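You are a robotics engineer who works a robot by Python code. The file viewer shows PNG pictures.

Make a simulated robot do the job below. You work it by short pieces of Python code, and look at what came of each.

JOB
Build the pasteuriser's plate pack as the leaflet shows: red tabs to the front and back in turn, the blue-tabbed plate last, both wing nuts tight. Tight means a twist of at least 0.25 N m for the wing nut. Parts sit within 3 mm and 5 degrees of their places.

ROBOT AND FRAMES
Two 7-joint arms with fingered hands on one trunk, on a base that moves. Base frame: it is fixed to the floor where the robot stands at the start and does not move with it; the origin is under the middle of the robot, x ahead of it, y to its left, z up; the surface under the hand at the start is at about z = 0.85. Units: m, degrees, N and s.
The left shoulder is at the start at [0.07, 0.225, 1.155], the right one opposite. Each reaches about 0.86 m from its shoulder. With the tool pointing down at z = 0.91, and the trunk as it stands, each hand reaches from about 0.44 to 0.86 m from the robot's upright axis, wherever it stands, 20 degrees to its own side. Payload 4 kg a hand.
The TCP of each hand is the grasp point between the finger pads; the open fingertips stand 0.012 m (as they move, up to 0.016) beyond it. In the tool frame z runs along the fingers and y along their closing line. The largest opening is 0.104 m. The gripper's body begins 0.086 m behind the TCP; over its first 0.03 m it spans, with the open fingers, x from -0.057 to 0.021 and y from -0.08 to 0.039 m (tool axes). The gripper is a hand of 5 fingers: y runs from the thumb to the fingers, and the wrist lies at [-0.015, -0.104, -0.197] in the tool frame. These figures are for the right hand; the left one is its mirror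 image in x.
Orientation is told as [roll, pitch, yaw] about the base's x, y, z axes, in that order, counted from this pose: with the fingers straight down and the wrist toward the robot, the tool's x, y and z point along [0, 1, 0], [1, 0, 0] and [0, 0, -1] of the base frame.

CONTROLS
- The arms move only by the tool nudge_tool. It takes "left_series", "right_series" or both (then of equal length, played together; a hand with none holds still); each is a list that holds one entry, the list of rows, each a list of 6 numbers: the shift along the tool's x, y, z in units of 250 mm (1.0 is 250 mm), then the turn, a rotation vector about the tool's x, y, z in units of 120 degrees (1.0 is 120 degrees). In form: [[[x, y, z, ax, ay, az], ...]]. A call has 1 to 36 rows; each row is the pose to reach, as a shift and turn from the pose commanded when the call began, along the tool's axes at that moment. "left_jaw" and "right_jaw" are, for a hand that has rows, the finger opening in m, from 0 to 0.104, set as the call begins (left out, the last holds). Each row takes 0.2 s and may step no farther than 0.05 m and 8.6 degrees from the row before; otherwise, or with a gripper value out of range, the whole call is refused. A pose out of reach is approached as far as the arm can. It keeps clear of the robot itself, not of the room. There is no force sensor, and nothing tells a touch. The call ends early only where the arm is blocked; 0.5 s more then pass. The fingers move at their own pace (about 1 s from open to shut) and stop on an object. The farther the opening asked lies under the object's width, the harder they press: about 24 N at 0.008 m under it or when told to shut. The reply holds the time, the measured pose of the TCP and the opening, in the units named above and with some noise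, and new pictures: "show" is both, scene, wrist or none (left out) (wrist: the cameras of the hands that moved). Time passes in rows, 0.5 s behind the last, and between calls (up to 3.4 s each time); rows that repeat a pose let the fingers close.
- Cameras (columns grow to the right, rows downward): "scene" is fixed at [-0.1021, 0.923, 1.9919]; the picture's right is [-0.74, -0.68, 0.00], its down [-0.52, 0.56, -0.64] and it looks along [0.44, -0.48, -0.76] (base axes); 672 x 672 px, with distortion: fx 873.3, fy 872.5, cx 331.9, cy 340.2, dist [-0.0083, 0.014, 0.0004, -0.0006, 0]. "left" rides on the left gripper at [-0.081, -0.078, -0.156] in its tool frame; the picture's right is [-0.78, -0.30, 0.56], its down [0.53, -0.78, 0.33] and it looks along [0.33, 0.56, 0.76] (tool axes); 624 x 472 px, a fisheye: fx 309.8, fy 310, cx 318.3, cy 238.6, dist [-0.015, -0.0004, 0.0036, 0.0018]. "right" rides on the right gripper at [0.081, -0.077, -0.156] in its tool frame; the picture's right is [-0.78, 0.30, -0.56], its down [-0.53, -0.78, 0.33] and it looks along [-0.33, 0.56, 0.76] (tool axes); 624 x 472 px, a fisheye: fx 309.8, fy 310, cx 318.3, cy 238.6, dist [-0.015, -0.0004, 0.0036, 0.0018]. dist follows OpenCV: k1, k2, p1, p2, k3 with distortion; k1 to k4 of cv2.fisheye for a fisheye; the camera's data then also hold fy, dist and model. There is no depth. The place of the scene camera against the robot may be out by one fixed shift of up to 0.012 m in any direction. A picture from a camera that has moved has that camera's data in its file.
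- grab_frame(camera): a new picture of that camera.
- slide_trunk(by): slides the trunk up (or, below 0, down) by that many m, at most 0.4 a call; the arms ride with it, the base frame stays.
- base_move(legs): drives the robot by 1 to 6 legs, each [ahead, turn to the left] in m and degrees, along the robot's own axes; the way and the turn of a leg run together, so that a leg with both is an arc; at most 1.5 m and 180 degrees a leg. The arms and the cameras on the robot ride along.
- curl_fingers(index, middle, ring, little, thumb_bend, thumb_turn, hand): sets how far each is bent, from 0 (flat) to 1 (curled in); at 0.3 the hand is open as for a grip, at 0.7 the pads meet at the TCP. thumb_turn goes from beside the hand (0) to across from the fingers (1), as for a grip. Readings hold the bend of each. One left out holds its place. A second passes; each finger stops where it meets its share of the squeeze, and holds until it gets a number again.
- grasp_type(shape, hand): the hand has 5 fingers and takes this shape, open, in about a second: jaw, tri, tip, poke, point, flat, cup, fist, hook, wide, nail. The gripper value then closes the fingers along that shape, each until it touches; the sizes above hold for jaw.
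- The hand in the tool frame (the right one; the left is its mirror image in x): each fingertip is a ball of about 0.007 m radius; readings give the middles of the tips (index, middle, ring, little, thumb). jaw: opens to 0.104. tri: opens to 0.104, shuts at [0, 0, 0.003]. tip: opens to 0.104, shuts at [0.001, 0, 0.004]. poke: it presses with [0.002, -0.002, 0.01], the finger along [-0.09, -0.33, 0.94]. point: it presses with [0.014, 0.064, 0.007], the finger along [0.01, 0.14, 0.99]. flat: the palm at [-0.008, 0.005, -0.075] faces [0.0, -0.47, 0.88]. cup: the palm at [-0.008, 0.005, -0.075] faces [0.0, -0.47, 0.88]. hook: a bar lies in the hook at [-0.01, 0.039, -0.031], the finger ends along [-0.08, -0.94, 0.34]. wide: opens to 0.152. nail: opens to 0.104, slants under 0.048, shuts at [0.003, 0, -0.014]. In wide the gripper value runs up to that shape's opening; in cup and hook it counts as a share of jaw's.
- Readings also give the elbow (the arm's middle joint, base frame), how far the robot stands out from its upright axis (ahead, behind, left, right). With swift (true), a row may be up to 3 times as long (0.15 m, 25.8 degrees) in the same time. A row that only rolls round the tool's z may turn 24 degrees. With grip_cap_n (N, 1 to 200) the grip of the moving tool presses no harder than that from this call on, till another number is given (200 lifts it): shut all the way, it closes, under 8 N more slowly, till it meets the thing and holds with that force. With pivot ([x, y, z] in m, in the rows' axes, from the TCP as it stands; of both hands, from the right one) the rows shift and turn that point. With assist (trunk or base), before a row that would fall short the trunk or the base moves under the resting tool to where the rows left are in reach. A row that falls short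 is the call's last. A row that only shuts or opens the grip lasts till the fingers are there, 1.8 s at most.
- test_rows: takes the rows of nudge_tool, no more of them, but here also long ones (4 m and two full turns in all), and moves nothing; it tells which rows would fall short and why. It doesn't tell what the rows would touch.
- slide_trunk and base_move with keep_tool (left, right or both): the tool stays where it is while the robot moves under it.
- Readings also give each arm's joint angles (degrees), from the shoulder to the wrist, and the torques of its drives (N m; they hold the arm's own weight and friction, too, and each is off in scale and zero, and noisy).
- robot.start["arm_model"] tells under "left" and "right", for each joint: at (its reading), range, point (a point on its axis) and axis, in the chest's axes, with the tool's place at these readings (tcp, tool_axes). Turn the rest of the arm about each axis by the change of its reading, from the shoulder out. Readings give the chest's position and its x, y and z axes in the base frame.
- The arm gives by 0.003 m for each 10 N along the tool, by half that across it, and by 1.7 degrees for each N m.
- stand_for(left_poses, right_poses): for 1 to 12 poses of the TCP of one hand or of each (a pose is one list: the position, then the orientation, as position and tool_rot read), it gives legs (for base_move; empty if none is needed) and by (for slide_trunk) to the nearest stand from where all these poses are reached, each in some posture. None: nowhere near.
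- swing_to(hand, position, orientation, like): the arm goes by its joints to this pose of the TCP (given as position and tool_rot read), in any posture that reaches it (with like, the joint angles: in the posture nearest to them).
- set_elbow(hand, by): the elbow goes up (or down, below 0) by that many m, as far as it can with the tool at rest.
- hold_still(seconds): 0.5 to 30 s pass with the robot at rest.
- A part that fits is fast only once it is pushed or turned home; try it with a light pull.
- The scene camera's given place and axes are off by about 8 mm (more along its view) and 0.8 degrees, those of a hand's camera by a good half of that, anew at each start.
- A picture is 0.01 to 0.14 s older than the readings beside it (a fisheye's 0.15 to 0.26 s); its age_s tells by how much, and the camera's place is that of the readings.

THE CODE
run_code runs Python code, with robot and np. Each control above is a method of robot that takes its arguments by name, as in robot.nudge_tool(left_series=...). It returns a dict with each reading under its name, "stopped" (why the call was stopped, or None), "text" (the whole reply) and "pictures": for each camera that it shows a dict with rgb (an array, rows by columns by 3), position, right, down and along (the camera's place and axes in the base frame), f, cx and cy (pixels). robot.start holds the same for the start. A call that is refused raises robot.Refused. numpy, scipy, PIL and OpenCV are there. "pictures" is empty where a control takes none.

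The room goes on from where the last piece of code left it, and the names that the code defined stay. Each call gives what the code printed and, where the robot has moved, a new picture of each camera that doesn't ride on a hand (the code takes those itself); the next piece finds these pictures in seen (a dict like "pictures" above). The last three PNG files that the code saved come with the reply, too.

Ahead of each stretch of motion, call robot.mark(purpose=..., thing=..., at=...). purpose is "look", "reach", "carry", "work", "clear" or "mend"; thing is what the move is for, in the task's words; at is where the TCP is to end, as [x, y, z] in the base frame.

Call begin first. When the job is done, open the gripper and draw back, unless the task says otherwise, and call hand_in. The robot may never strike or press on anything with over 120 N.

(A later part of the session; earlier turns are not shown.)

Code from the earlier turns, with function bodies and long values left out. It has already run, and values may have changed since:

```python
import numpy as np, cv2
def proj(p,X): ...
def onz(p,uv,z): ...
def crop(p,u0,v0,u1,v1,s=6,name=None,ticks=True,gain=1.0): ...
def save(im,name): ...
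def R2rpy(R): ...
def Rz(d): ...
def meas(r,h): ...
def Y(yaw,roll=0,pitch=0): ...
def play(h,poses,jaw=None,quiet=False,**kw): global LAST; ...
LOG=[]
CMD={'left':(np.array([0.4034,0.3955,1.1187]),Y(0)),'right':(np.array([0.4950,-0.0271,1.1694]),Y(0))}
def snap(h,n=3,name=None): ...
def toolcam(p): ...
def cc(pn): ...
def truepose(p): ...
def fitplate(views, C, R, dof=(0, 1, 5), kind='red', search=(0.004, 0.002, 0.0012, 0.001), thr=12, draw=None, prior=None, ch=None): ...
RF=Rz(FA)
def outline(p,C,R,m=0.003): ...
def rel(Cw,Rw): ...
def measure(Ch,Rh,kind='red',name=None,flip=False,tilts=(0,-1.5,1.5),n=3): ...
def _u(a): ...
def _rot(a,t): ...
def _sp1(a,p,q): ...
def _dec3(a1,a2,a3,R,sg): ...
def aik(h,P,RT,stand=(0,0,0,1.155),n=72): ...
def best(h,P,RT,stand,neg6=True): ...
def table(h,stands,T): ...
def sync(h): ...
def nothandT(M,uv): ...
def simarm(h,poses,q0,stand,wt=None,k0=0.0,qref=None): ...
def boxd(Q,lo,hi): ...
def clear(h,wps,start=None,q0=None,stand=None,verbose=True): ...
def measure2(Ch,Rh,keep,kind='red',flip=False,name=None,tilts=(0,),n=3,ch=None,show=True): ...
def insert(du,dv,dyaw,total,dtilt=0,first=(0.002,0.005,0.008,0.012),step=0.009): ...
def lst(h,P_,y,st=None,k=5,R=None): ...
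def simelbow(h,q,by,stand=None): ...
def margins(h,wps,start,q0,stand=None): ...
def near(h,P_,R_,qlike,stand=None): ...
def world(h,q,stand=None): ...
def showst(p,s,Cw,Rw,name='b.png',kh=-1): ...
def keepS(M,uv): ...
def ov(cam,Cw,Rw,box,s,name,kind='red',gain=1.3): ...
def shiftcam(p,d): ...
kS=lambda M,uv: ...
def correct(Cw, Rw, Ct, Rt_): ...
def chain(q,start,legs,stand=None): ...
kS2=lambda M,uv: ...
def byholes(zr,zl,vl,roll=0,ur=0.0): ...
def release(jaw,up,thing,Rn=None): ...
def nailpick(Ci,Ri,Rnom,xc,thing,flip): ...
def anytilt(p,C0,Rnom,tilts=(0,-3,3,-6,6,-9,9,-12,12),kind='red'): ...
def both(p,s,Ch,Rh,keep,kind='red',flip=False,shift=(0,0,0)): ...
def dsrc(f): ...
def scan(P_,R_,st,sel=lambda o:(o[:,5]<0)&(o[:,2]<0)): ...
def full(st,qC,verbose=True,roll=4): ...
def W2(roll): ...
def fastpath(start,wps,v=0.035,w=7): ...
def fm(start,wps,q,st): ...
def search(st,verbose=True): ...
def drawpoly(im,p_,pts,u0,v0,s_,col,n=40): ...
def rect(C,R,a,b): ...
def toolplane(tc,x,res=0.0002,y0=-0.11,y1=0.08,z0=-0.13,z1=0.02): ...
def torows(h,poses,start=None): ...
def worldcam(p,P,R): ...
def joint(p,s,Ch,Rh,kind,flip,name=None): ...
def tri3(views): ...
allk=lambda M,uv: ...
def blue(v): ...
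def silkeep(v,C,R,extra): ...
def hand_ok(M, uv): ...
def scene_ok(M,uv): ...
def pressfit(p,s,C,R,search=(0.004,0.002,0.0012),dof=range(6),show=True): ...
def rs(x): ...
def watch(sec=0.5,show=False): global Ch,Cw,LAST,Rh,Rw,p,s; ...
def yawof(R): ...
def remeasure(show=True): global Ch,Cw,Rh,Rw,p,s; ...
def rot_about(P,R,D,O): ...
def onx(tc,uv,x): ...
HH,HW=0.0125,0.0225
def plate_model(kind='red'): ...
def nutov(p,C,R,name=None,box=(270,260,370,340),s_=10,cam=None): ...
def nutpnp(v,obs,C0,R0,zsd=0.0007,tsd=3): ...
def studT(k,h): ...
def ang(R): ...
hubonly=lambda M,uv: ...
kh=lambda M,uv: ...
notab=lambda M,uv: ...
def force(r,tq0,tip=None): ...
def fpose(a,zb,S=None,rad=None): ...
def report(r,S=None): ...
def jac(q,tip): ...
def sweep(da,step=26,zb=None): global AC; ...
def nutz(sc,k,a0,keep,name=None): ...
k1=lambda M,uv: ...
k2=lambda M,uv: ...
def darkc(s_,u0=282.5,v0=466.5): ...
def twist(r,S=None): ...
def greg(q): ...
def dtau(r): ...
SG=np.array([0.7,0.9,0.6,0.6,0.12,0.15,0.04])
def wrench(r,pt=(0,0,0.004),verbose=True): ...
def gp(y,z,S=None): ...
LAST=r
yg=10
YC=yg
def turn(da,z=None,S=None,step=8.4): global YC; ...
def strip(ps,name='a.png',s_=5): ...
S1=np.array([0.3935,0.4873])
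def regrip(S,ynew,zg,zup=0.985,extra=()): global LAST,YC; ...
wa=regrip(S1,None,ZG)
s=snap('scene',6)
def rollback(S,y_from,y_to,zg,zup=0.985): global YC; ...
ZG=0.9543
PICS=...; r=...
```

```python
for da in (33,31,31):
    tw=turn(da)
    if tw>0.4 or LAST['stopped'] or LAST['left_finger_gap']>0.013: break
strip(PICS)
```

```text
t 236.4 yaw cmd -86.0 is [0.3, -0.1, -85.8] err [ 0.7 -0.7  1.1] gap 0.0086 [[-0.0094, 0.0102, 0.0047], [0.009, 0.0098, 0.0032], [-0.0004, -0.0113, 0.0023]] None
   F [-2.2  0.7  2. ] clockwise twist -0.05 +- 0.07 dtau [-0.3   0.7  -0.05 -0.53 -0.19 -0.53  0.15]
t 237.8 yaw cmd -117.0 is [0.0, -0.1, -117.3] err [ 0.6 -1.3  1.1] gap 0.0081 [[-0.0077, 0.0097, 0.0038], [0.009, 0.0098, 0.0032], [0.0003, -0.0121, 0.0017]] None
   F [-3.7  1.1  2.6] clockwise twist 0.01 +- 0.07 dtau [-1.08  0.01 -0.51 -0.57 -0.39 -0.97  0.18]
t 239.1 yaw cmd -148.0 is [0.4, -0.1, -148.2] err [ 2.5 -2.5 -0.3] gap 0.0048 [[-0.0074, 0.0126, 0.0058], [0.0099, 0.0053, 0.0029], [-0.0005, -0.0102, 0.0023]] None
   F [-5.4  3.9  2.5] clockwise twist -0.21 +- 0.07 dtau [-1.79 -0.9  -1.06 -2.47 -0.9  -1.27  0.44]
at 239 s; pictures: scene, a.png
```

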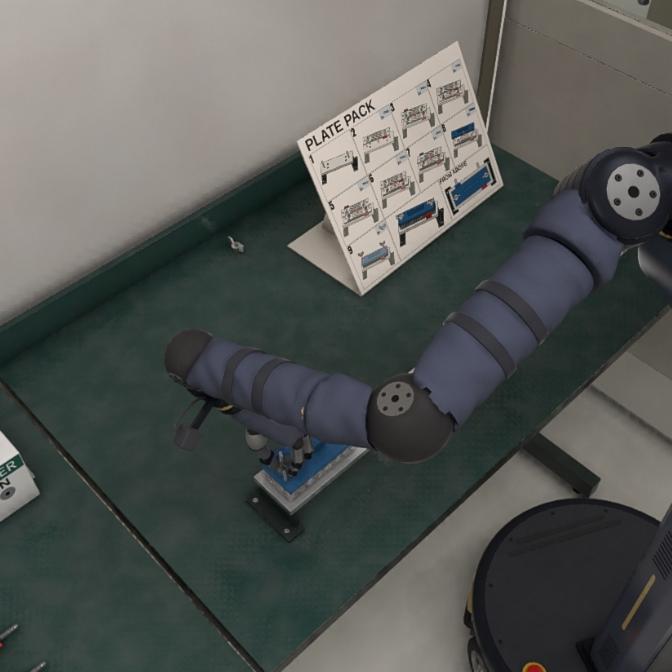

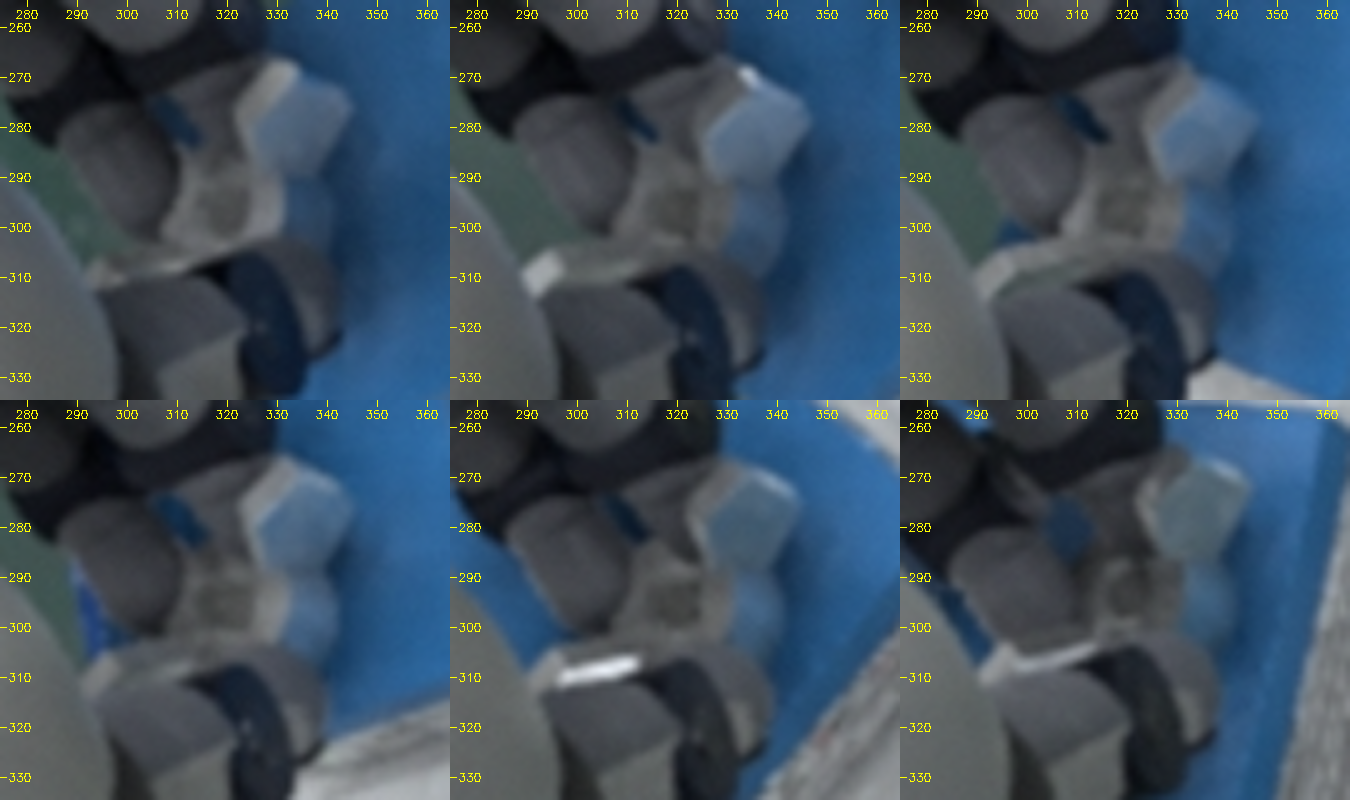

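```python
def wr6(r,pm=0.4):
    Jv,Jw=jac(r['left_joint angles'],(0,0,0.004)); J=np.c_[Jv,Jw]; d=dtau(r); P_,R_=meas(r,'left')
    pri=np.array([20,20,20,pm,pm,2.0]); H=(J/SG[:,None]).T@(J/SG[:,None])+np.diag(1/pri**2)
    w_=np.linalg.solve(H,(J/SG[:,None]).T@(d/SG)); sd=np.sqrt(np.diag(np.linalg.inv(H)))
    print(r['time'],round(r['left_tool_rot'][2]),'F tool',(R_.T@w_[:3]).round(1),'M tool',(R_.T@w_[3:]).round(2),'sd',sd.round(2),'res',(d-J@w_).round(2))
for r in LOG[-15:]: wr6(r)
print(LAST['left_joint angles'],LAST['left_bend'])
p=snap('left',6); s=snap('scene',8)
crop(p,265,245,375,345,9,'a.png',gain=1.9); crop(s,255,435,315,495,15,'b.png',gain=1.5)
```

```text
217.5 10 F tool [-0.4 -0.8  0.3] M tool [-0.22  0.04  0.03] sd [1.66 1.54 1.7  0.31 0.31 0.18] res [-0.32 -0.63 -0.11  0.12  0.01  0.05 -0.  ]
219.0 10 F tool [ 0.8  0.1 -1.5] M tool [-0.14  0.02  0.01] sd [1.66 1.54 1.7  0.31 0.31 0.18] res [ 0.1  -0.54  0.08  0.07  0.    0.02 -0.  ]
220.6 -40 F tool [ 3.2  1.5 -2.5] M tool [ 0.1  -0.2   0.15] sd [1.53 1.53 1.61 0.33 0.29 0.19] res [-0.43  0.95 -0.27 -0.26  0.01 -0.    0.  ]
222.0 -80 F tool [ 3.2  1.  -2.8] M tool [ 0.17 -0.33  0.29] sd [1.49 1.57 1.62 0.33 0.29 0.17] res [-0.4   1.13 -0.44 -0.07  0.    0.    0.  ]
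223.5 -115 F tool [ 2.6  3.1 -1. ] M tool [ 0.01 -0.29  0.23] sd [1.51 1.55 1.65 0.31 0.33 0.15] res [-0.05  0.79 -0.38 -0.07 -0.   -0.    0.  ]
224.9 -148 F tool [ 4.2  5.9 -0. ] M tool [ 0.03 -0.21  0.31] sd [1.53 1.45 1.66 0.28 0.36 0.15] res [ 0.14  0.01 -0.11  0.25 -0.01 -0.    0.  ]
226.5 -148 F tool [-0.1  0.5  0.5] M tool [ 0.02  0.01 -0.04] sd [1.53 1.45 1.66 0.28 0.36 0.15] res [-0.21  0.05  0.03  0.06  0.    0.01  0.  ]
230.3 30 F tool [0.  0.2 1.5] M tool [-0.17 -0.02  0.05] sd [1.7  1.56 1.74 0.31 0.32 0.17] res [ 0.1  -0.69  0.08  0.09  0.    0.03 -0.  ]
231.8 30 F tool [ 2.2  0.3 -0.7] M tool [-0.13 -0.2   0.16] sd [1.7  1.56 1.74 0.31 0.32 0.17] res [ 0.37 -0.71  0.41 -0.11  0.02  0.02 -0.  ]
233.3 -3 F tool [0.2 1.6 0.1] M tool [ 0.07  0.02 -0.11] sd [1.65 1.52 1.69 0.31 0.31 0.18] res [ 0.23  0.06  0.07  0.03 -0.01 -0.02  0.  ]
234.2 -28 F tool [ 0.7  0.  -0. ] M tool [ 0.07 -0.19  0.1 ] sd [1.57 1.52 1.63 0.32 0.3  0.19] res [ 0.12  0.59  0.02 -0.3   0.   -0.03  0.  ]
235.2 -53 F tool [ 1.7 -0.3 -1.6] M tool [ 0.08 -0.18  0.17] sd [1.51 1.54 1.62 0.33 0.29 0.18] res [ 0.29  0.47  0.02 -0.21 -0.01 -0.03  0.  ]
236.4 -86 F tool [-1.  -0.8 -1.8] M tool [-0.01 -0.28  0.08] sd [1.49 1.57 1.65 0.33 0.3  0.16] res [ 0.42  0.68 -0.15 -0.37 -0.01 -0.03  0.  ]
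237.8 -117 F tool [-3.1  0.6 -2.3] M tool [-0.05 -0.2   0.1 ] sd [1.51 1.54 1.66 0.31 0.33 0.15] res [ 0.26  0.49 -0.24 -0.21 -0.   -0.02  0.  ]
239.1 -148 F tool [-6.2  1.5 -2.1] M tool [-0.28  0.03 -0.24] sd [1.53 1.44 1.68 0.28 0.36 0.15] res [ 0.74  0.58 -0.42 -0.76  0.01 -0.03 -0.  ]
[-53.7, 55.9, 47.4, 76.5, 88.4, -109.1, -155.8] [0.65, 0.71, 1.0, 1.0, 0.67, 1.0]
at 239 s; pictures: a.png, b.png
```

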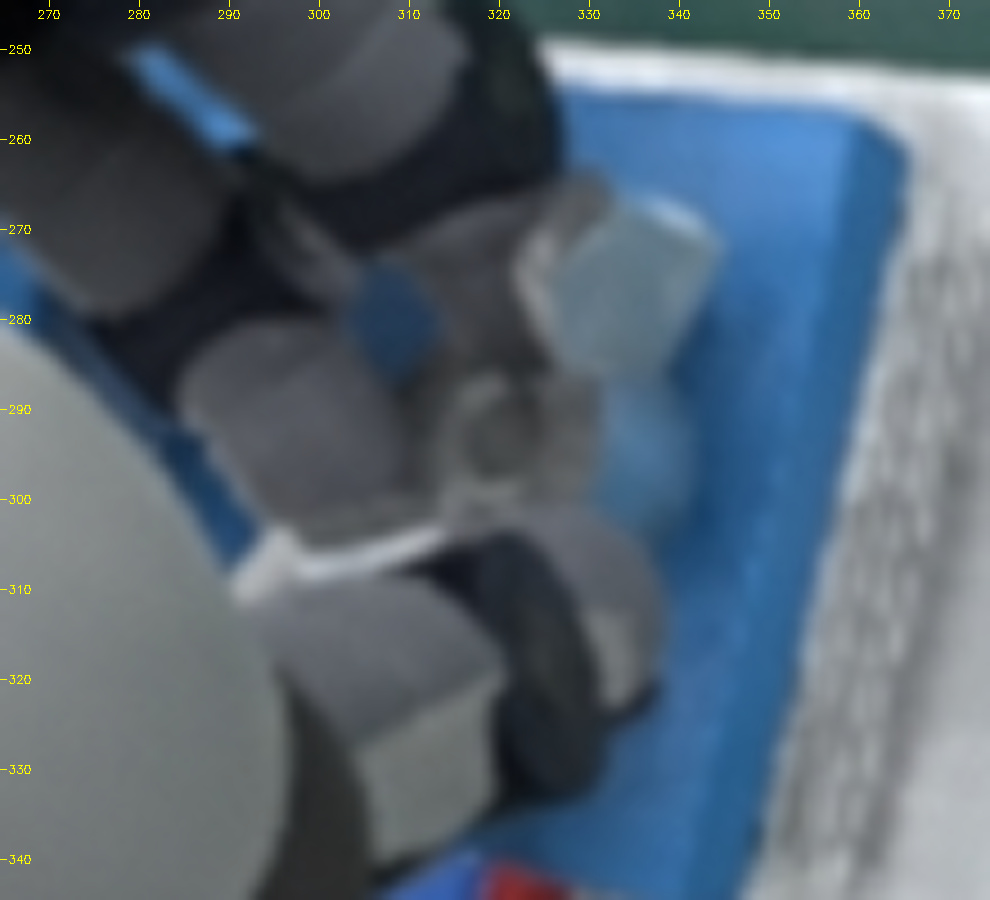

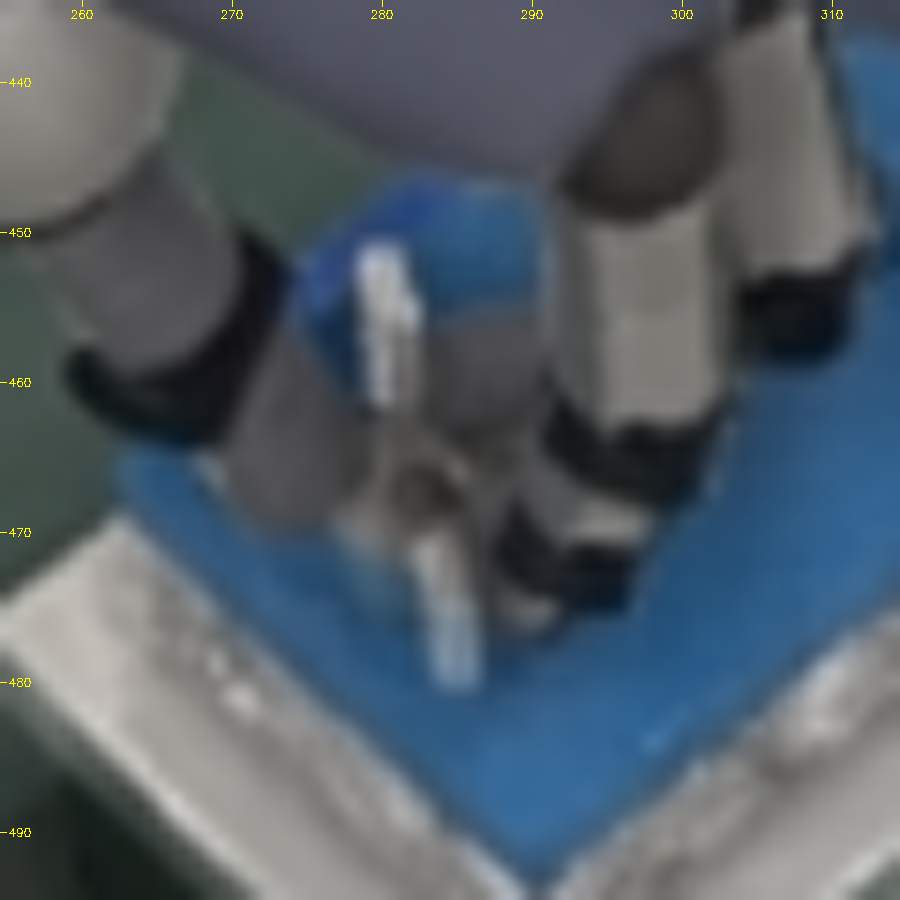

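```python
robot.mark(purpose='work',thing='first wing nut',at=[0.380,0.496,0.9595])
wa=regrip(S1,None,ZG)
s=snap('scene',8); print(nutz(cc(s),1,wa,lambda M,uv:(M[:,2]<0.02)&(np.hypot(M[:,0],M[:,1])>0.006)))
p=snap('left',6); PIC_open2=p
crop(p,265,245,385,345,8,'a.png',gain=1.7)
```

```text
open 240.8 0.0338
   F [-0.2  0.3 -0.5] clockwise twist 0.05 +- 0.07 dtau [-0.54  0.   -0.02 -0.51 -0.06  0.03 -0.05]
nut in tool [0.00132825 0.00177544 0.0143    ] wings -58.16674125400786 {'n': 19, 'med': 0.09, 'sd': array([4.700000e-01, 3.800000e-01, 1.068822e+04]), 'bias': array([0.73, 0.  , 0.  , 0.  ])}
(np.float64(-11.48), 25, 0.05, array([0.21, 0.  , 0.  , 0.  ]))
at 241 s; pictures: scene, b.png, a.png
```

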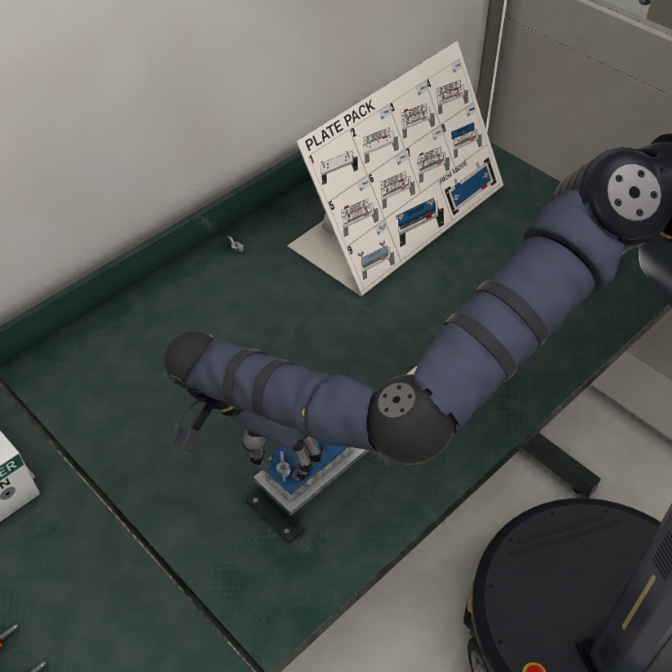

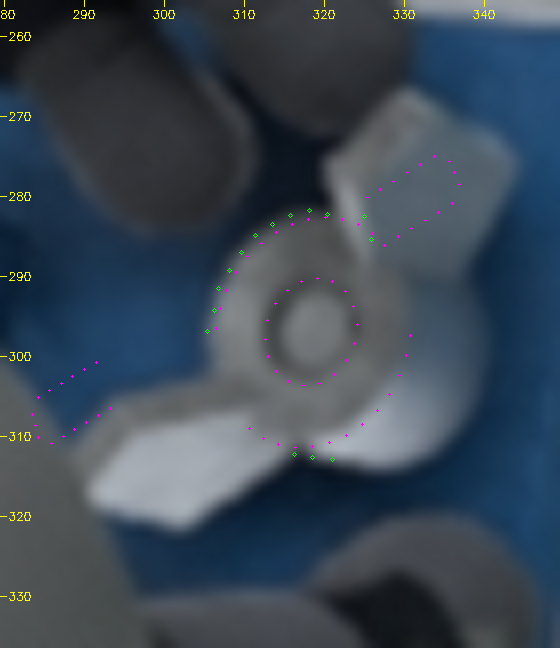

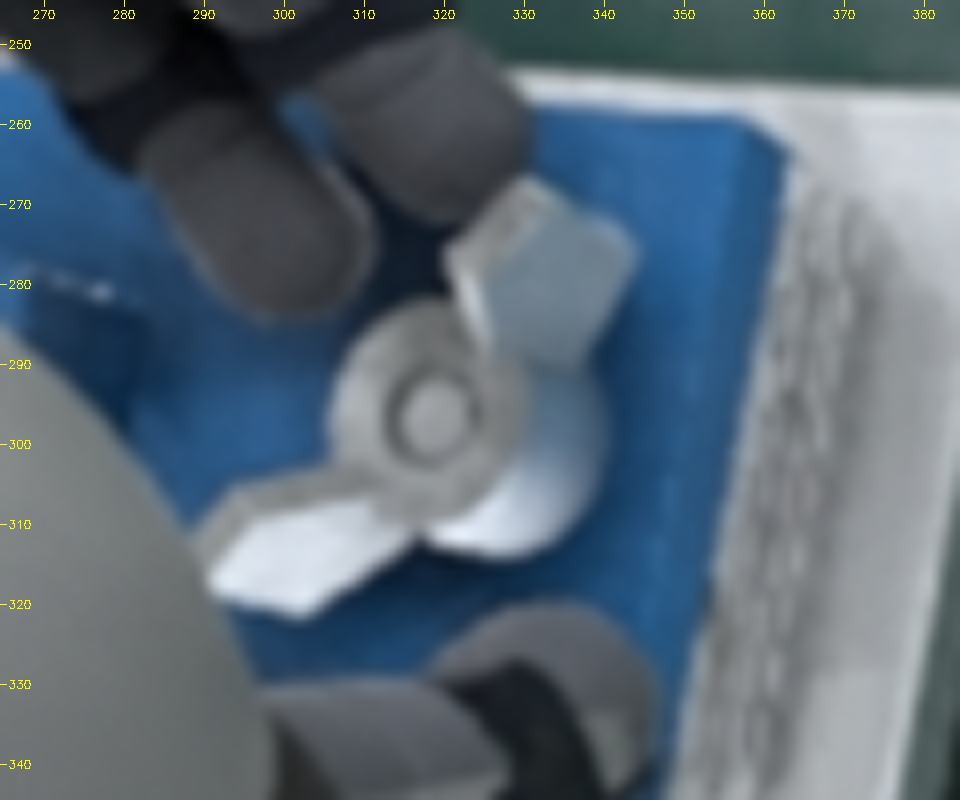

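```python
def fitnut(p,C0,angs,name=None,keep=None):
    Pt,Rt=truepose(p); tc=toolcam(p); b=None
    keep=keep or (lambda M,uv: (np.hypot(M[:,0],M[:,1])>0.006)&(uv[:,0]>292))
    for a in angs:
        try: C,R,info=fitplate([(tc,keep)],C0,Rt.T@Rz(a),dof=(0,1,5),kind='nut',search=(0.002,0.0012,0.0007),thr=4)
        except Exception: continue
        sc_=info['n']/(info['med']+0.3)
        if b is None or sc_>b[0]: b=(sc_,C,R,info)
    C,R,info=fitplate([(tc,keep)],b[1],b[2],dof=(0,1,5),kind='nut',search=(0.0007,),thr=4,draw=name)
    print('nut in tool',(C*1000).round(1),'wings',round(ang(Rt@R),1),info['n'],info['med']); return C,ang(Rt@R)
Ci,wa=fitnut(p,np.array([0.0013,0.0015,0.0138]),range(-50,-15,6),'a.png')
tc=toolcam(p); Pt,Rt=truepose(p)
hubtop=onz(tc,(318.3,296.5),Ci[2]-HH)[0]
def zfit(uv,xy):
    zs=np.linspace(-0.01,0.03,401); e=[np.linalg.norm(proj(tc,np.array([[xy[0],xy[1],z]]))[0]-uv) for z in zs]; i=int(np.argmin(e)); return round(zs[i]*1000,1),round(e[i],2)
print('hub top',hubtop*1000,'hub foot',zfit((328.6,300.3),hubtop))
for du in (-0.0005,0,0.0005):
    c=hubtop+Rt.T@(RF@[0.015+du,0.029,0]); print('plate corner top',zfit((357,259.3),c),'bottom',zfit((363.3,263.5),c))
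```

```text
nut in tool [ 1.   1.6 13.8] wings -40.3 38 0.14
hub top [1.01101054 1.85044995 1.3       ] hub foot (np.float64(13.5), np.float64(0.33))
plate corner top (np.float64(14.3), np.float64(1.13)) bottom (np.float64(23.8), np.float64(1.29))
plate corner top (np.float64(13.6), np.float64(1.47)) bottom (np.float64(23.1), np.float64(1.61))
plate corner top (np.float64(12.8), np.float64(1.81)) bottom (np.float64(22.3), np.float64(1.94))
at 241 s; pictures: a.png
```

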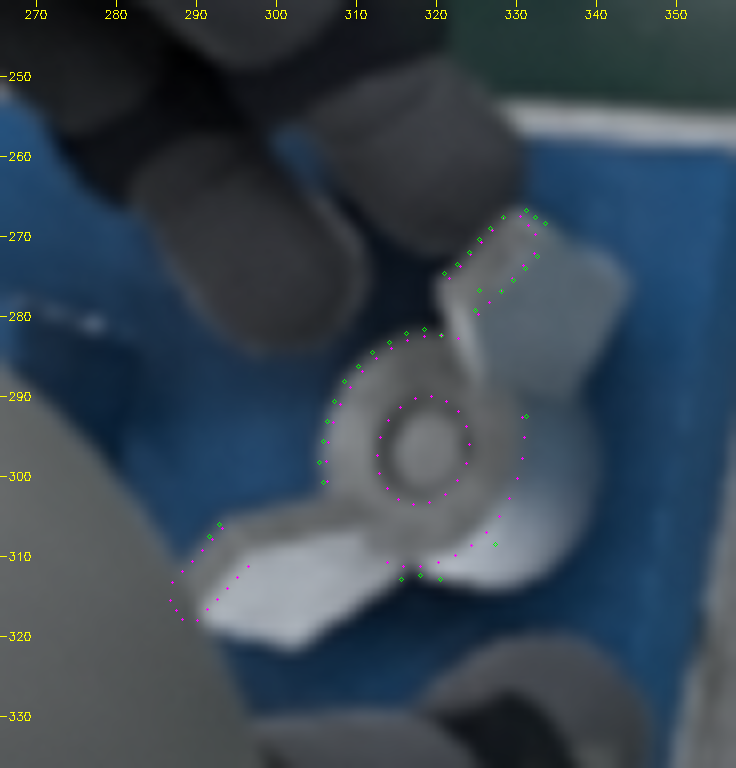

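```python
RHO=0.0158; TX=np.array([-0.001,0.0,0])   # pinch point in the tool frame
def cp(al,z,S=None,rho=None,dy=0):
    S=S1 if S is None else S; rho=rho or RHO; R=Y(al-90+dy)
    return (np.array([S[0]+rho*np.cos(np.radians(al)),S[1]+rho*np.sin(np.radians(al)),z])-R@TX,R)
P0,R0_=CMD['left']
r=play('left',[(P0+[0,0,0.011],R0_),(P0+[0,0,0.024],Y(YC+2)),(P0+[0,0,0.032],Y(YC+8))],quiet=True)
r=robot.grasp_type(shape='tip',hand='left'); LAST=r; LOG.append(r); print(r['time'],r['left_fingertips'])
AL=139.7; ZC=0.9592
def windto(al,zc,S=None,zup=0.986,jaw=None,dy=0):
    P0,R0_=CMD['left']; y_from=R2rpy(R0_)[2]; y_to=al-90+dy
    while y_from>y_to: y_from-=360
    Pe,Re=cp(al,zc,S,dy=dy)
    n=int(np.ceil((y_to-y_from-16)/17)); ys=np.linspace(y_from,y_to-16,n+1)[1:]
    ps=[(P0,Y(y)) for y in ys]
    up=lambda c,z: np.array([c[0],c[1],z])
    ps+=[(up((P0+Pe)/2,P0[2]-0.002),Y(y_to-8)),(up(Pe,P0[2]-0.008),Y(y_to-1)),(up(Pe,zc+0.009),Re),(up(Pe,zc+0.002),Re),(Pe,Re),(Pe,Re)]
    t=robot.test_rows(left_series=[torows('left',ps)])['text']
    if not t.startswith('every'): print(t[:300]); return None
    r=play('left',ps,jaw=jaw,quiet=True)
    print('t',r['time'],r['left_tool_rot'],'err',((np.array(r['left_position'])-CMD['left'][0])*1000).round(1),r['left_joint angles'],r['left_finger_gap'],[r['left_fingertips'][i] for i in (0,1,4)],r['stopped']); wrench(r); return r
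r=windto(AL,ZC,jaw=0.024)
p=snap('left',4)
Ci,wa=fitnut(p,np.array([-0.0158,0.001,LAST['left_position'][2]-0.9410]),(AL-6,AL,AL+6),'a.png',keep=lambda M,uv: np.hypot(M[:,0],M[:,1])>0.006)
crop(p,255,235,395,355,7,'b.png',gain=1.7)
```

```text
242.7 [[-0.0015, 0.0583, 0.0028], [0.0083, -0.0031, -0.0433], [0.0253, -0.0073, -0.0564], [0.0356, -0.0084, -0.0621], [0.0006, -0.0593, 0.002]]
t 246.5 [-0.2, -0.2, 49.7] err [ 0.3 -0.4  0.4] [-31.6, 3.1, 74.0, 120.2, 20.6, -74.8, 20.4] 0.0244 [[-0.0001, 0.0186, 0.0038], [0.0087, -0.0045, -0.0468], [0.0001, -0.0208, 0.0032]] None
   F [-0.2 -0.2  0.1] clockwise twist 0.01 +- 0.08 dtau [ 0.07  0.52 -0.06 -0.09  0.01 -0.09 -0.02]
nut in tool [-16.5  -0.6  18.6] wings 139.4 44 0.13
at 246 s; pictures: scene, a.png, b.png
```

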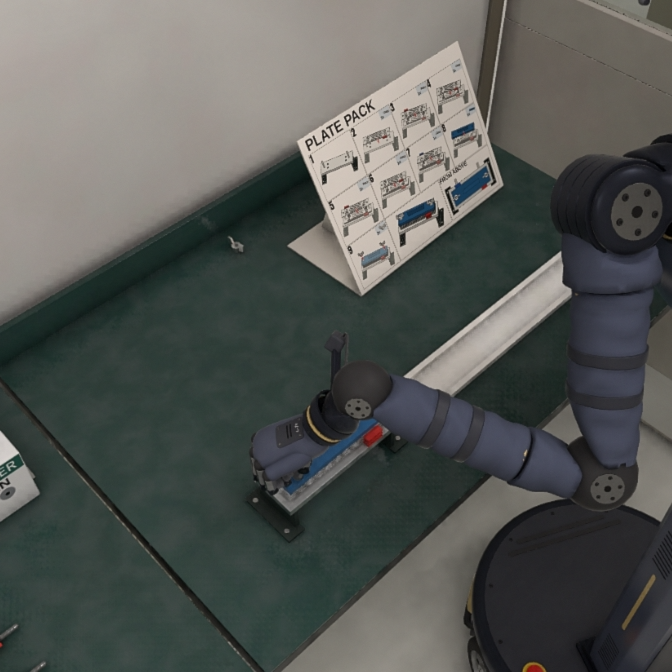

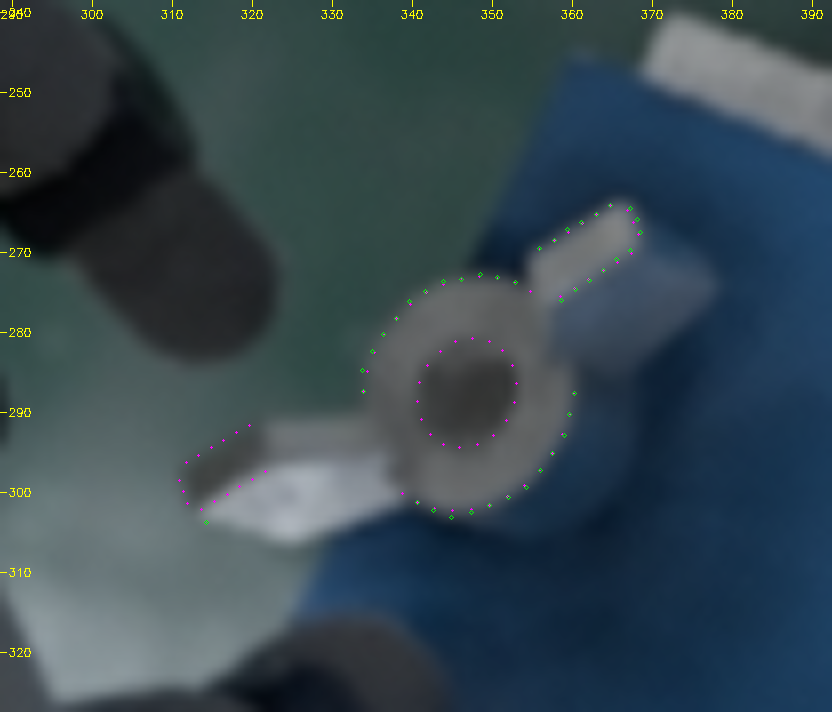

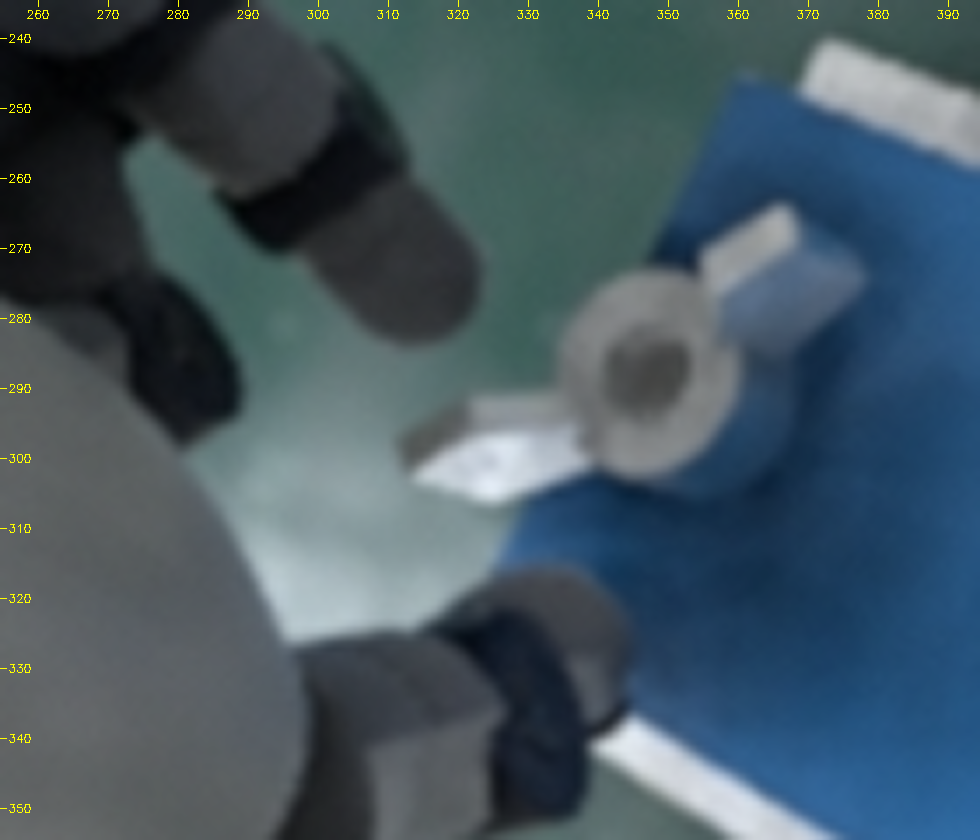

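```python
TX=np.array([0.0,-0.0005,0]); RHO=0.0152
r=play('left',[cp(AL,ZC)]*3,jaw=0.0,grip_cap_n=12,quiet=True)
if r['left_finger_gap']>0.008: r=play('left',[cp(AL,ZC)],quiet=True)
def push(r):
    Jv,Jw=jac(r['left_joint angles'],r['left_fingertips'][4]); d=dtau(r); P_,R_=meas(r,'left')
    F,*_=np.linalg.lstsq(Jv/SG[:,None],d/SG,rcond=None); Ft=R_.T@F
    print('t',r['time'],'yaw',r['left_tool_rot'],'err tool',(R_.T@(P_-CMD['left'][0])*1000).round(1),'gap',r['left_finger_gap'],[r['left_fingertips'][i] for i in (0,4)],'F tool',Ft.round(1),'res',(d-Jv@F).round(2),r['stopped'])
    return Ft
push(r); PICS=[snap('left',2)]
def crank(da,S=None,z=None,step=8.4):
    global AL
    n=int(np.ceil(da/step)); As=AL-da*np.arange(1,n+1)/n; AL=As[-1]
    r=play('left',[cp(a,z or ZC,S) for a in As],quiet=True); print('wing cmd',round(AL,1),end=' '); Ft=push(r); PICS.append(snap('left',2)); return Ft
def strip(ps,name='a.png',s_=4):
    ims=[crop(q,275,245,390,340,s_,gain=1.6) for q in ps[-6:]]
    while len(ims)%3: ims.append(np.zeros_like(ims[0]))
    save(np.vstack([np.hstack(ims[i:i+3]) for i in range(0,len(ims),3)]),name)
for da in (24,24):
    Ft=crank(da)
    if Ft[1]>12 or LAST['stopped']: break
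strip(PICS)
```

```text
t 247.5 yaw [-0.2, -0.3, 49.6] err tool [0.6 0.  0.5] gap 0.0 [[-0.0004, 0.0062, 0.005], [-0.0002, -0.0098, 0.0042]] F tool [ 0.  -0.3  0.2] res [-0.03  0.29  0.07 -0.1  -0.01 -0.03  0.01] None
wing cmd 115.7 t 248.6 yaw [0.2, -0.1, 25.7] err tool [0.3 0.4 0.6] gap 0.0 [[-0.0016, 0.004, 0.0034], [-0.0014, -0.0089, 0.0033]] F tool [ 0.7  0.5 -3.7] res [ 0.2  -0.83  0.15  0.09 -0.02  0.02  0.01] None
wing cmd 91.7 t 249.6 yaw [0.2, 0.0, 1.5] err tool [ 1.   0.8 -0.2] gap 0.0 [[-0.0016, 0.004, 0.0034], [-0.0014, -0.0089, 0.0033]] F tool [ 0.4 -0.3 -3.5] res [ 0.03  0.56  0.03 -0.2   0.02 -0.03 -0.01] None
at 250 s; pictures: scene, a.png
```

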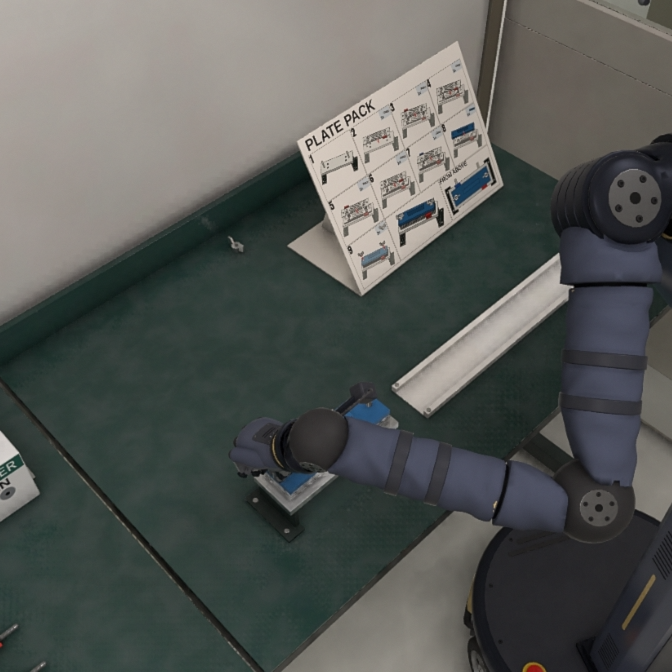

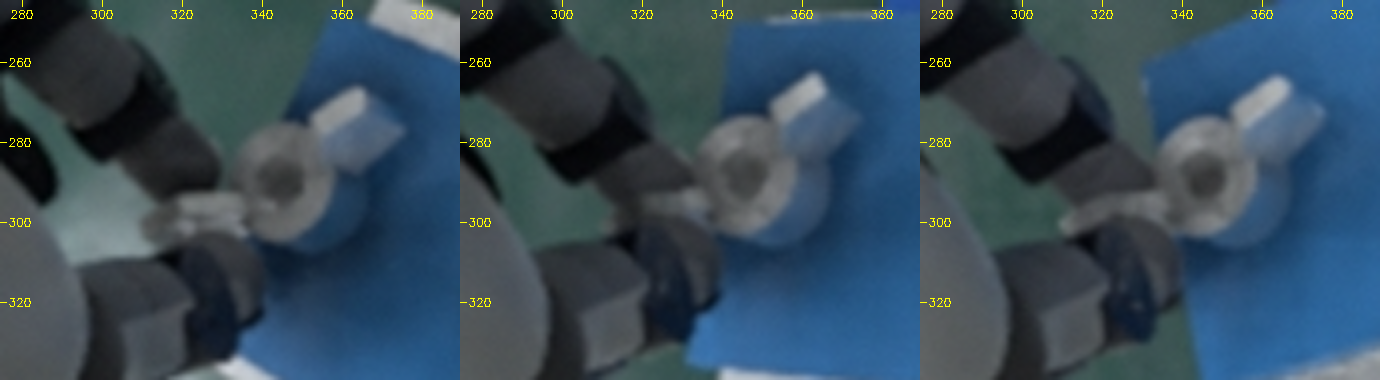

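```python
for da in (42,42,33,33):
    Ft=crank(da)
    if Ft[1]>6 or LAST['stopped']: break
strip(PICS)
```

```text
wing cmd 49.7 t 251.3 yaw [0.0, -0.1, -40.1] err tool [ 1.1 -1.4  0.3] gap 0.0 [[-0.0024, 0.0044, 0.0042], [-0.0016, -0.0092, 0.0038]] F tool [-0.  -0.1 -3.5] res [ 0.14  0.11 -0.05  0.44 -0.08  0.08  0.04] None
wing cmd 7.7 t 252.9 yaw [-0.1, -0.2, -82.4] err tool [ 0.6 -1.6  0.4] gap 0.0 [[-0.0024, 0.0044, 0.0042], [-0.0005, -0.0096, 0.0028]] F tool [-1.8  0.1 -4.8] res [ 0.6   0.44 -0.14  0.41 -0.06  0.06  0.04] None
wing cmd -25.3 t 254.1 yaw [0.0, -0.2, -115.1] err tool [0.5 0.5 0.8] gap 0.0 [[-0.0024, 0.0044, 0.0042], [-0.0005, -0.0096, 0.0028]] F tool [-1.8  0.1 -4.3] res [-0.22  0.94 -0.4  -0.35 -0.   -0.07 -0.03] None
wing cmd -58.3 t 255.2 yaw [0.0, -0.2, -148.3] err tool [0.3 0.3 0.5] gap 0.0 [[-0.0024, 0.0044, 0.0042], [-0.0005, -0.0096, 0.0028]] F tool [-1.7  1.5 -2.2] res [-0.24  0.48 -0.19  0.09 -0.03 -0.04 -0.02] None
at 255 s; pictures: scene, a.png
```

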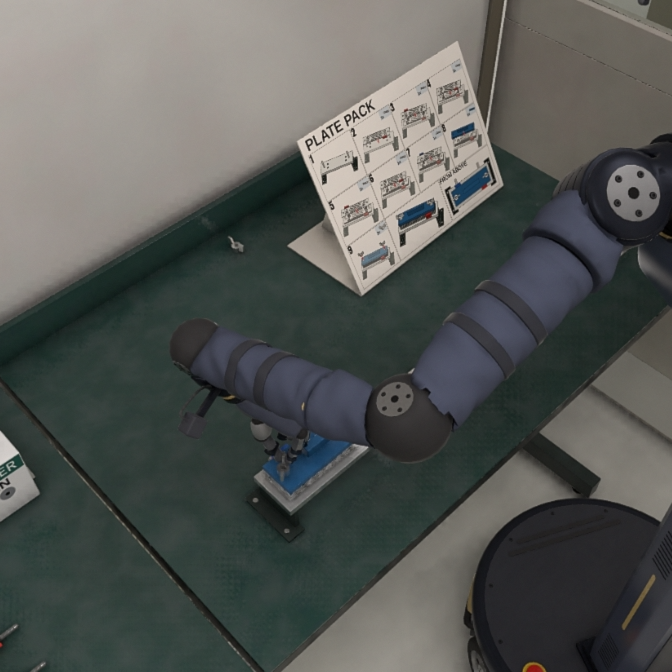

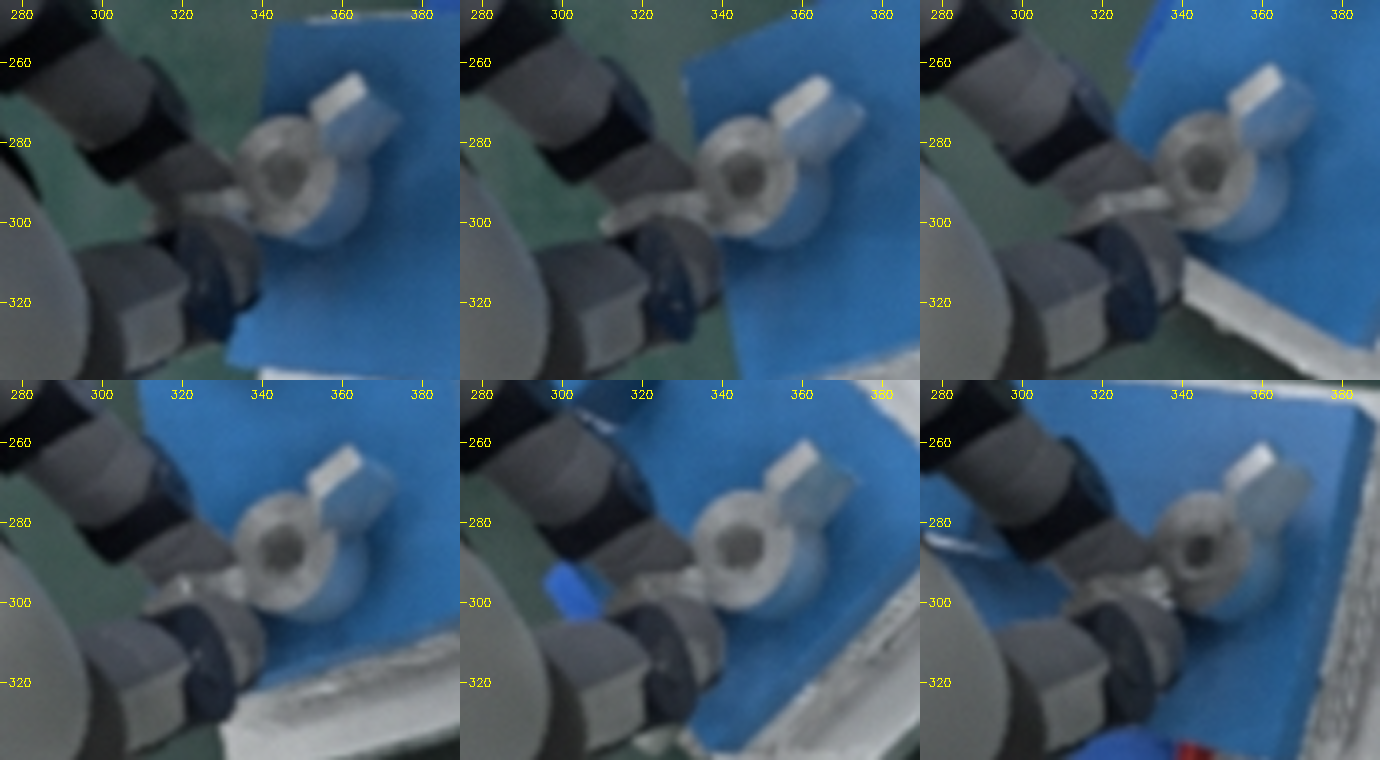

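```python
def letgo(S=None,z=None):
    r=play('left',[cp(AL,z or ZC,S)]*2,jaw=0.022,quiet=True)
    if r['left_finger_gap']<0.017: r=play('left',[cp(AL,z or ZC,S)],quiet=True)
    push(r); return r
r=letgo()
p=snap('left',8); PIC_open3=p; s=snap('scene',8)
Ci,wa=fitnut(p,np.array([-0.0150,0.001,LAST['left_position'][2]-0.9405]),(AL,AL+6,AL+12),None,keep=lambda M,uv: np.hypot(M[:,0],M[:,1])>0.006)
print(nutz(cc(s),1,wa,lambda M,uv:(M[:,2]<0.02)&(np.hypot(M[:,0],M[:,1])>0.006)))
crop(p,300,240,400,320,11,'a.png',gain=1.7); crop(s,255,435,315,495,15,'b.png',gain=1.5)
```

```text
t 257.2 yaw [0.0, -0.1, -148.2] err tool [-0.8  0.7 -0.1] gap 0.0197 [[-0.0008, 0.0194, 0.0057], [0.0001, -0.019, 0.003]] F tool [-0.  -0.1 -0.1] res [-0.15  0.32 -0.12  0.01  0.01  0.01  0.  ] None
nut in tool [-14.5  -0.4  18.8] wings -51.6 38 0.1
(np.float64(-12.29), 29, 0.08, array([0.18, 0.  , 0.  , 0.  ]))
at 257 s; pictures: scene, a.png, b.png
```

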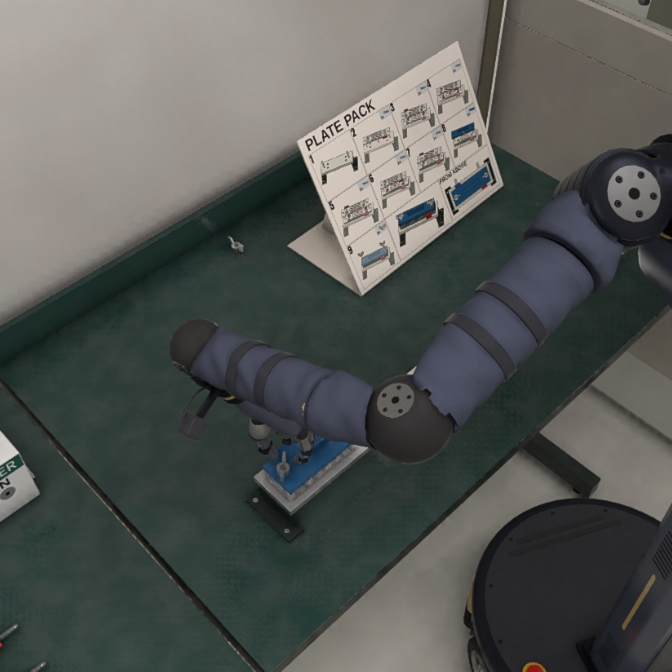

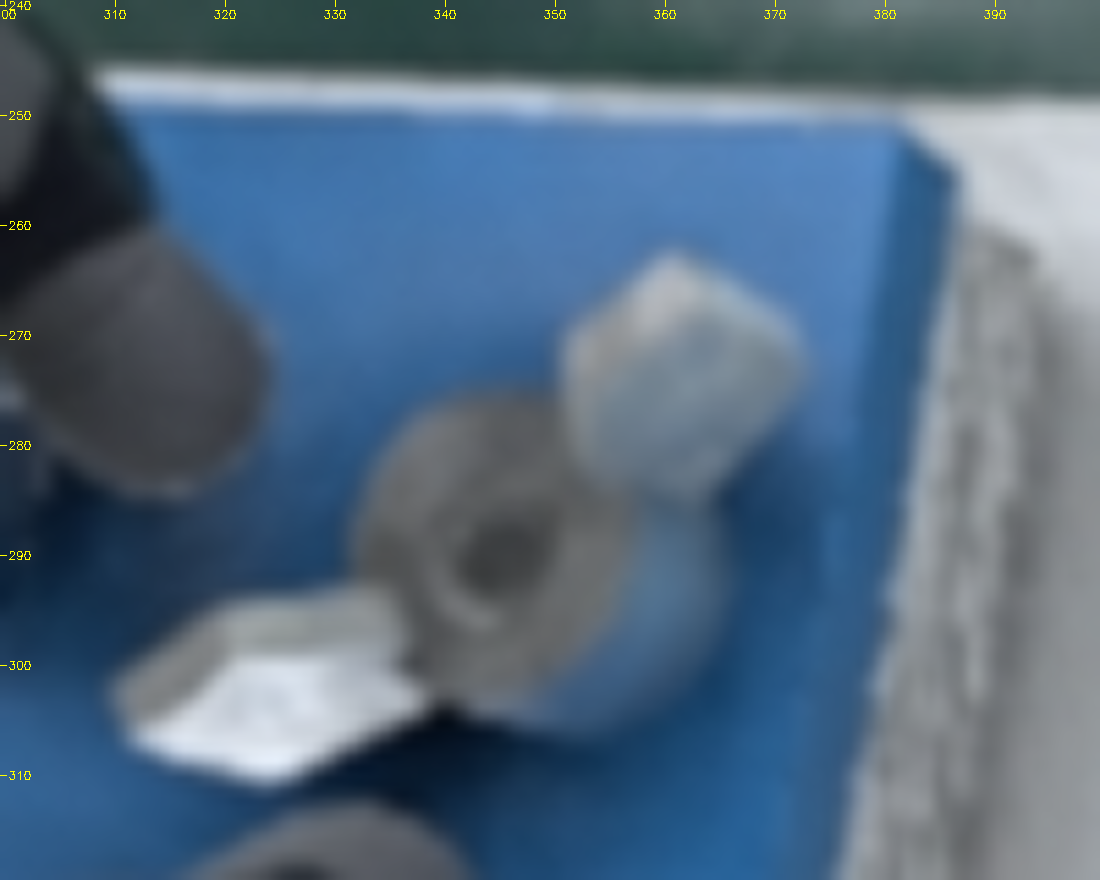

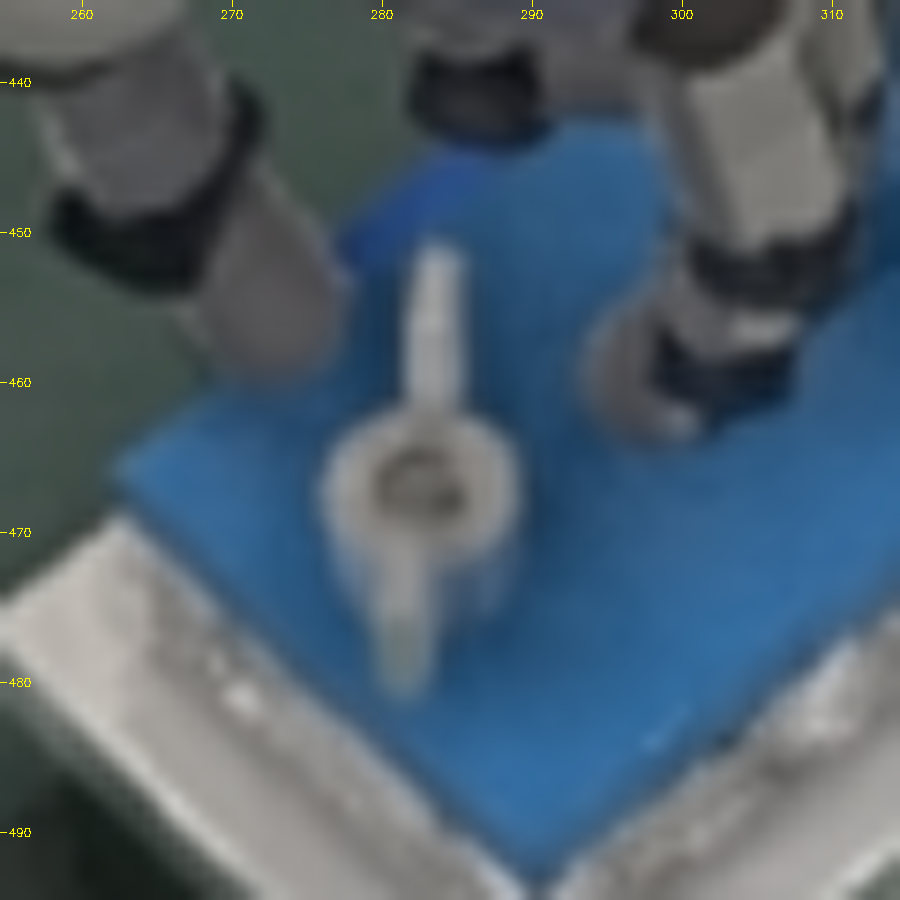

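```python
def nextwing(al,S=None,zc=None,zup=None):
    global AL
    zc=zc or ZC; zup=zup or zc+0.021
    P0,R0_=CMD['left']; y_from=R2rpy(R0_)[2]; y_to=al-90
    while y_from>y_to: y_from-=360
    Pe,Re=cp(al,zc,S); Pm=(P0+Pe)/2
    up=lambda c,z: np.array([c[0],c[1],z])
    n=int(np.ceil((y_to-y_from-22)/18)); ys=np.linspace(y_from+11,y_to-11,n+1)[1:]
    ps=[(up(P0,zc+0.010),R0_),(up(P0,zup-0.002),Y(y_from+3)),(up(Pm,zup),Y(y_from+11))]+[(up(Pm,zup),Y(y)) for y in ys]
    ps+=[(up(Pe,zup-0.001),Y(y_to-3)),(up(Pe,zc+0.011),Re),(up(Pe,zc+0.002),Re),(Pe,Re)]
    t=robot.test_rows(left_series=[torows('left',ps)])['text']
    if not t.startswith('every'): print(t[:300]); return None
    r=play('left',ps,quiet=True); AL=al; push(r)
    if r['stopped']: return None
    r=play('left',[cp(AL,zc,S)]*2,jaw=0.0,grip_cap_n=12,quiet=True)
    if r['left_finger_gap']>0.006: r=play('left',[cp(AL,zc,S)],quiet=True)
    push(r); return r
ZC=0.9585
r=nextwing(wa+180)
PICS=[snap('left',2)]
if r is not None:
    for da in (50,50,44,42):
        Ft=crank(da)
        if Ft[1]>5 or LAST['stopped']: break
strip(PICS)
```

```text
t 260.8 yaw [0.2, -0.2, 38.5] err tool [ 0.8 -1.6 -1. ] gap 0.0197 [[-0.0008, 0.0194, 0.0057], [0.0001, -0.019, 0.003]] F tool [0.3 0.6 1.4] res [ 0.17 -0.59 -0.1   0.25  0.05  0.07 -0.03] None
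t 262.1 yaw [0.2, -0.2, 38.5] err tool [ 0.6  0.7 -0.9] gap 0.0 [[-0.0015, 0.0054, 0.0045], [0.0, -0.0088, 0.0032]] F tool [-0.7 -1.  -0.2] res [ 0.25 -0.82 -0.08  0.29 -0.03  0.02  0.  ] None
wing cmd 78.4 t 263.8 yaw [-0.1, -0.1, -11.8] err tool [ 0.8 -0.4 -0.9] gap 0.0 [[-0.0041, 0.0055, 0.0052], [-0.0007, -0.0084, 0.0037]] F tool [-2.9  0.5 -0. ] res [-0.26  0.89 -0.29  0.3  -0.06 -0.    0.02] None
wing cmd 28.4 t 265.5 yaw [0.1, -0.4, -61.7] err tool [ 1.8 -0.  -0.8] gap 0.0 [[-0.004, 0.0041, 0.0034], [-0.0023, -0.0088, 0.0031]] F tool [-3.8 -0.1 -1.8] res [ 0.01  0.91 -0.32  0.72 -0.02 -0.18 -0.05] None
wing cmd -15.6 t 267.1 yaw [-0.1, -0.1, -105.7] err tool [ 2.9 -1.4 -0.3] gap 0.0 [[-0.004, 0.0041, 0.0034], [-0.0039, -0.0085, 0.0027]] F tool [-3.1  0.3 -1.9] res [ 0.34  0.02  0.05 -0.62  0.   -0.13 -0.04] None
wing cmd -57.6 t 268.4 yaw [0.2, -0.3, -147.8] err tool [ 1.6 -1.3 -0.7] gap 0.0 [[-0.004, 0.0041, 0.0034], [-0.0039, -0.0085, 0.0027]] F tool [-3.7  1.6 -3.2] res [-0.31  0.76 -0.26 -0.19  0.   -0.01 -0.01] None
at 268 s; pictures: scene, a.png
```

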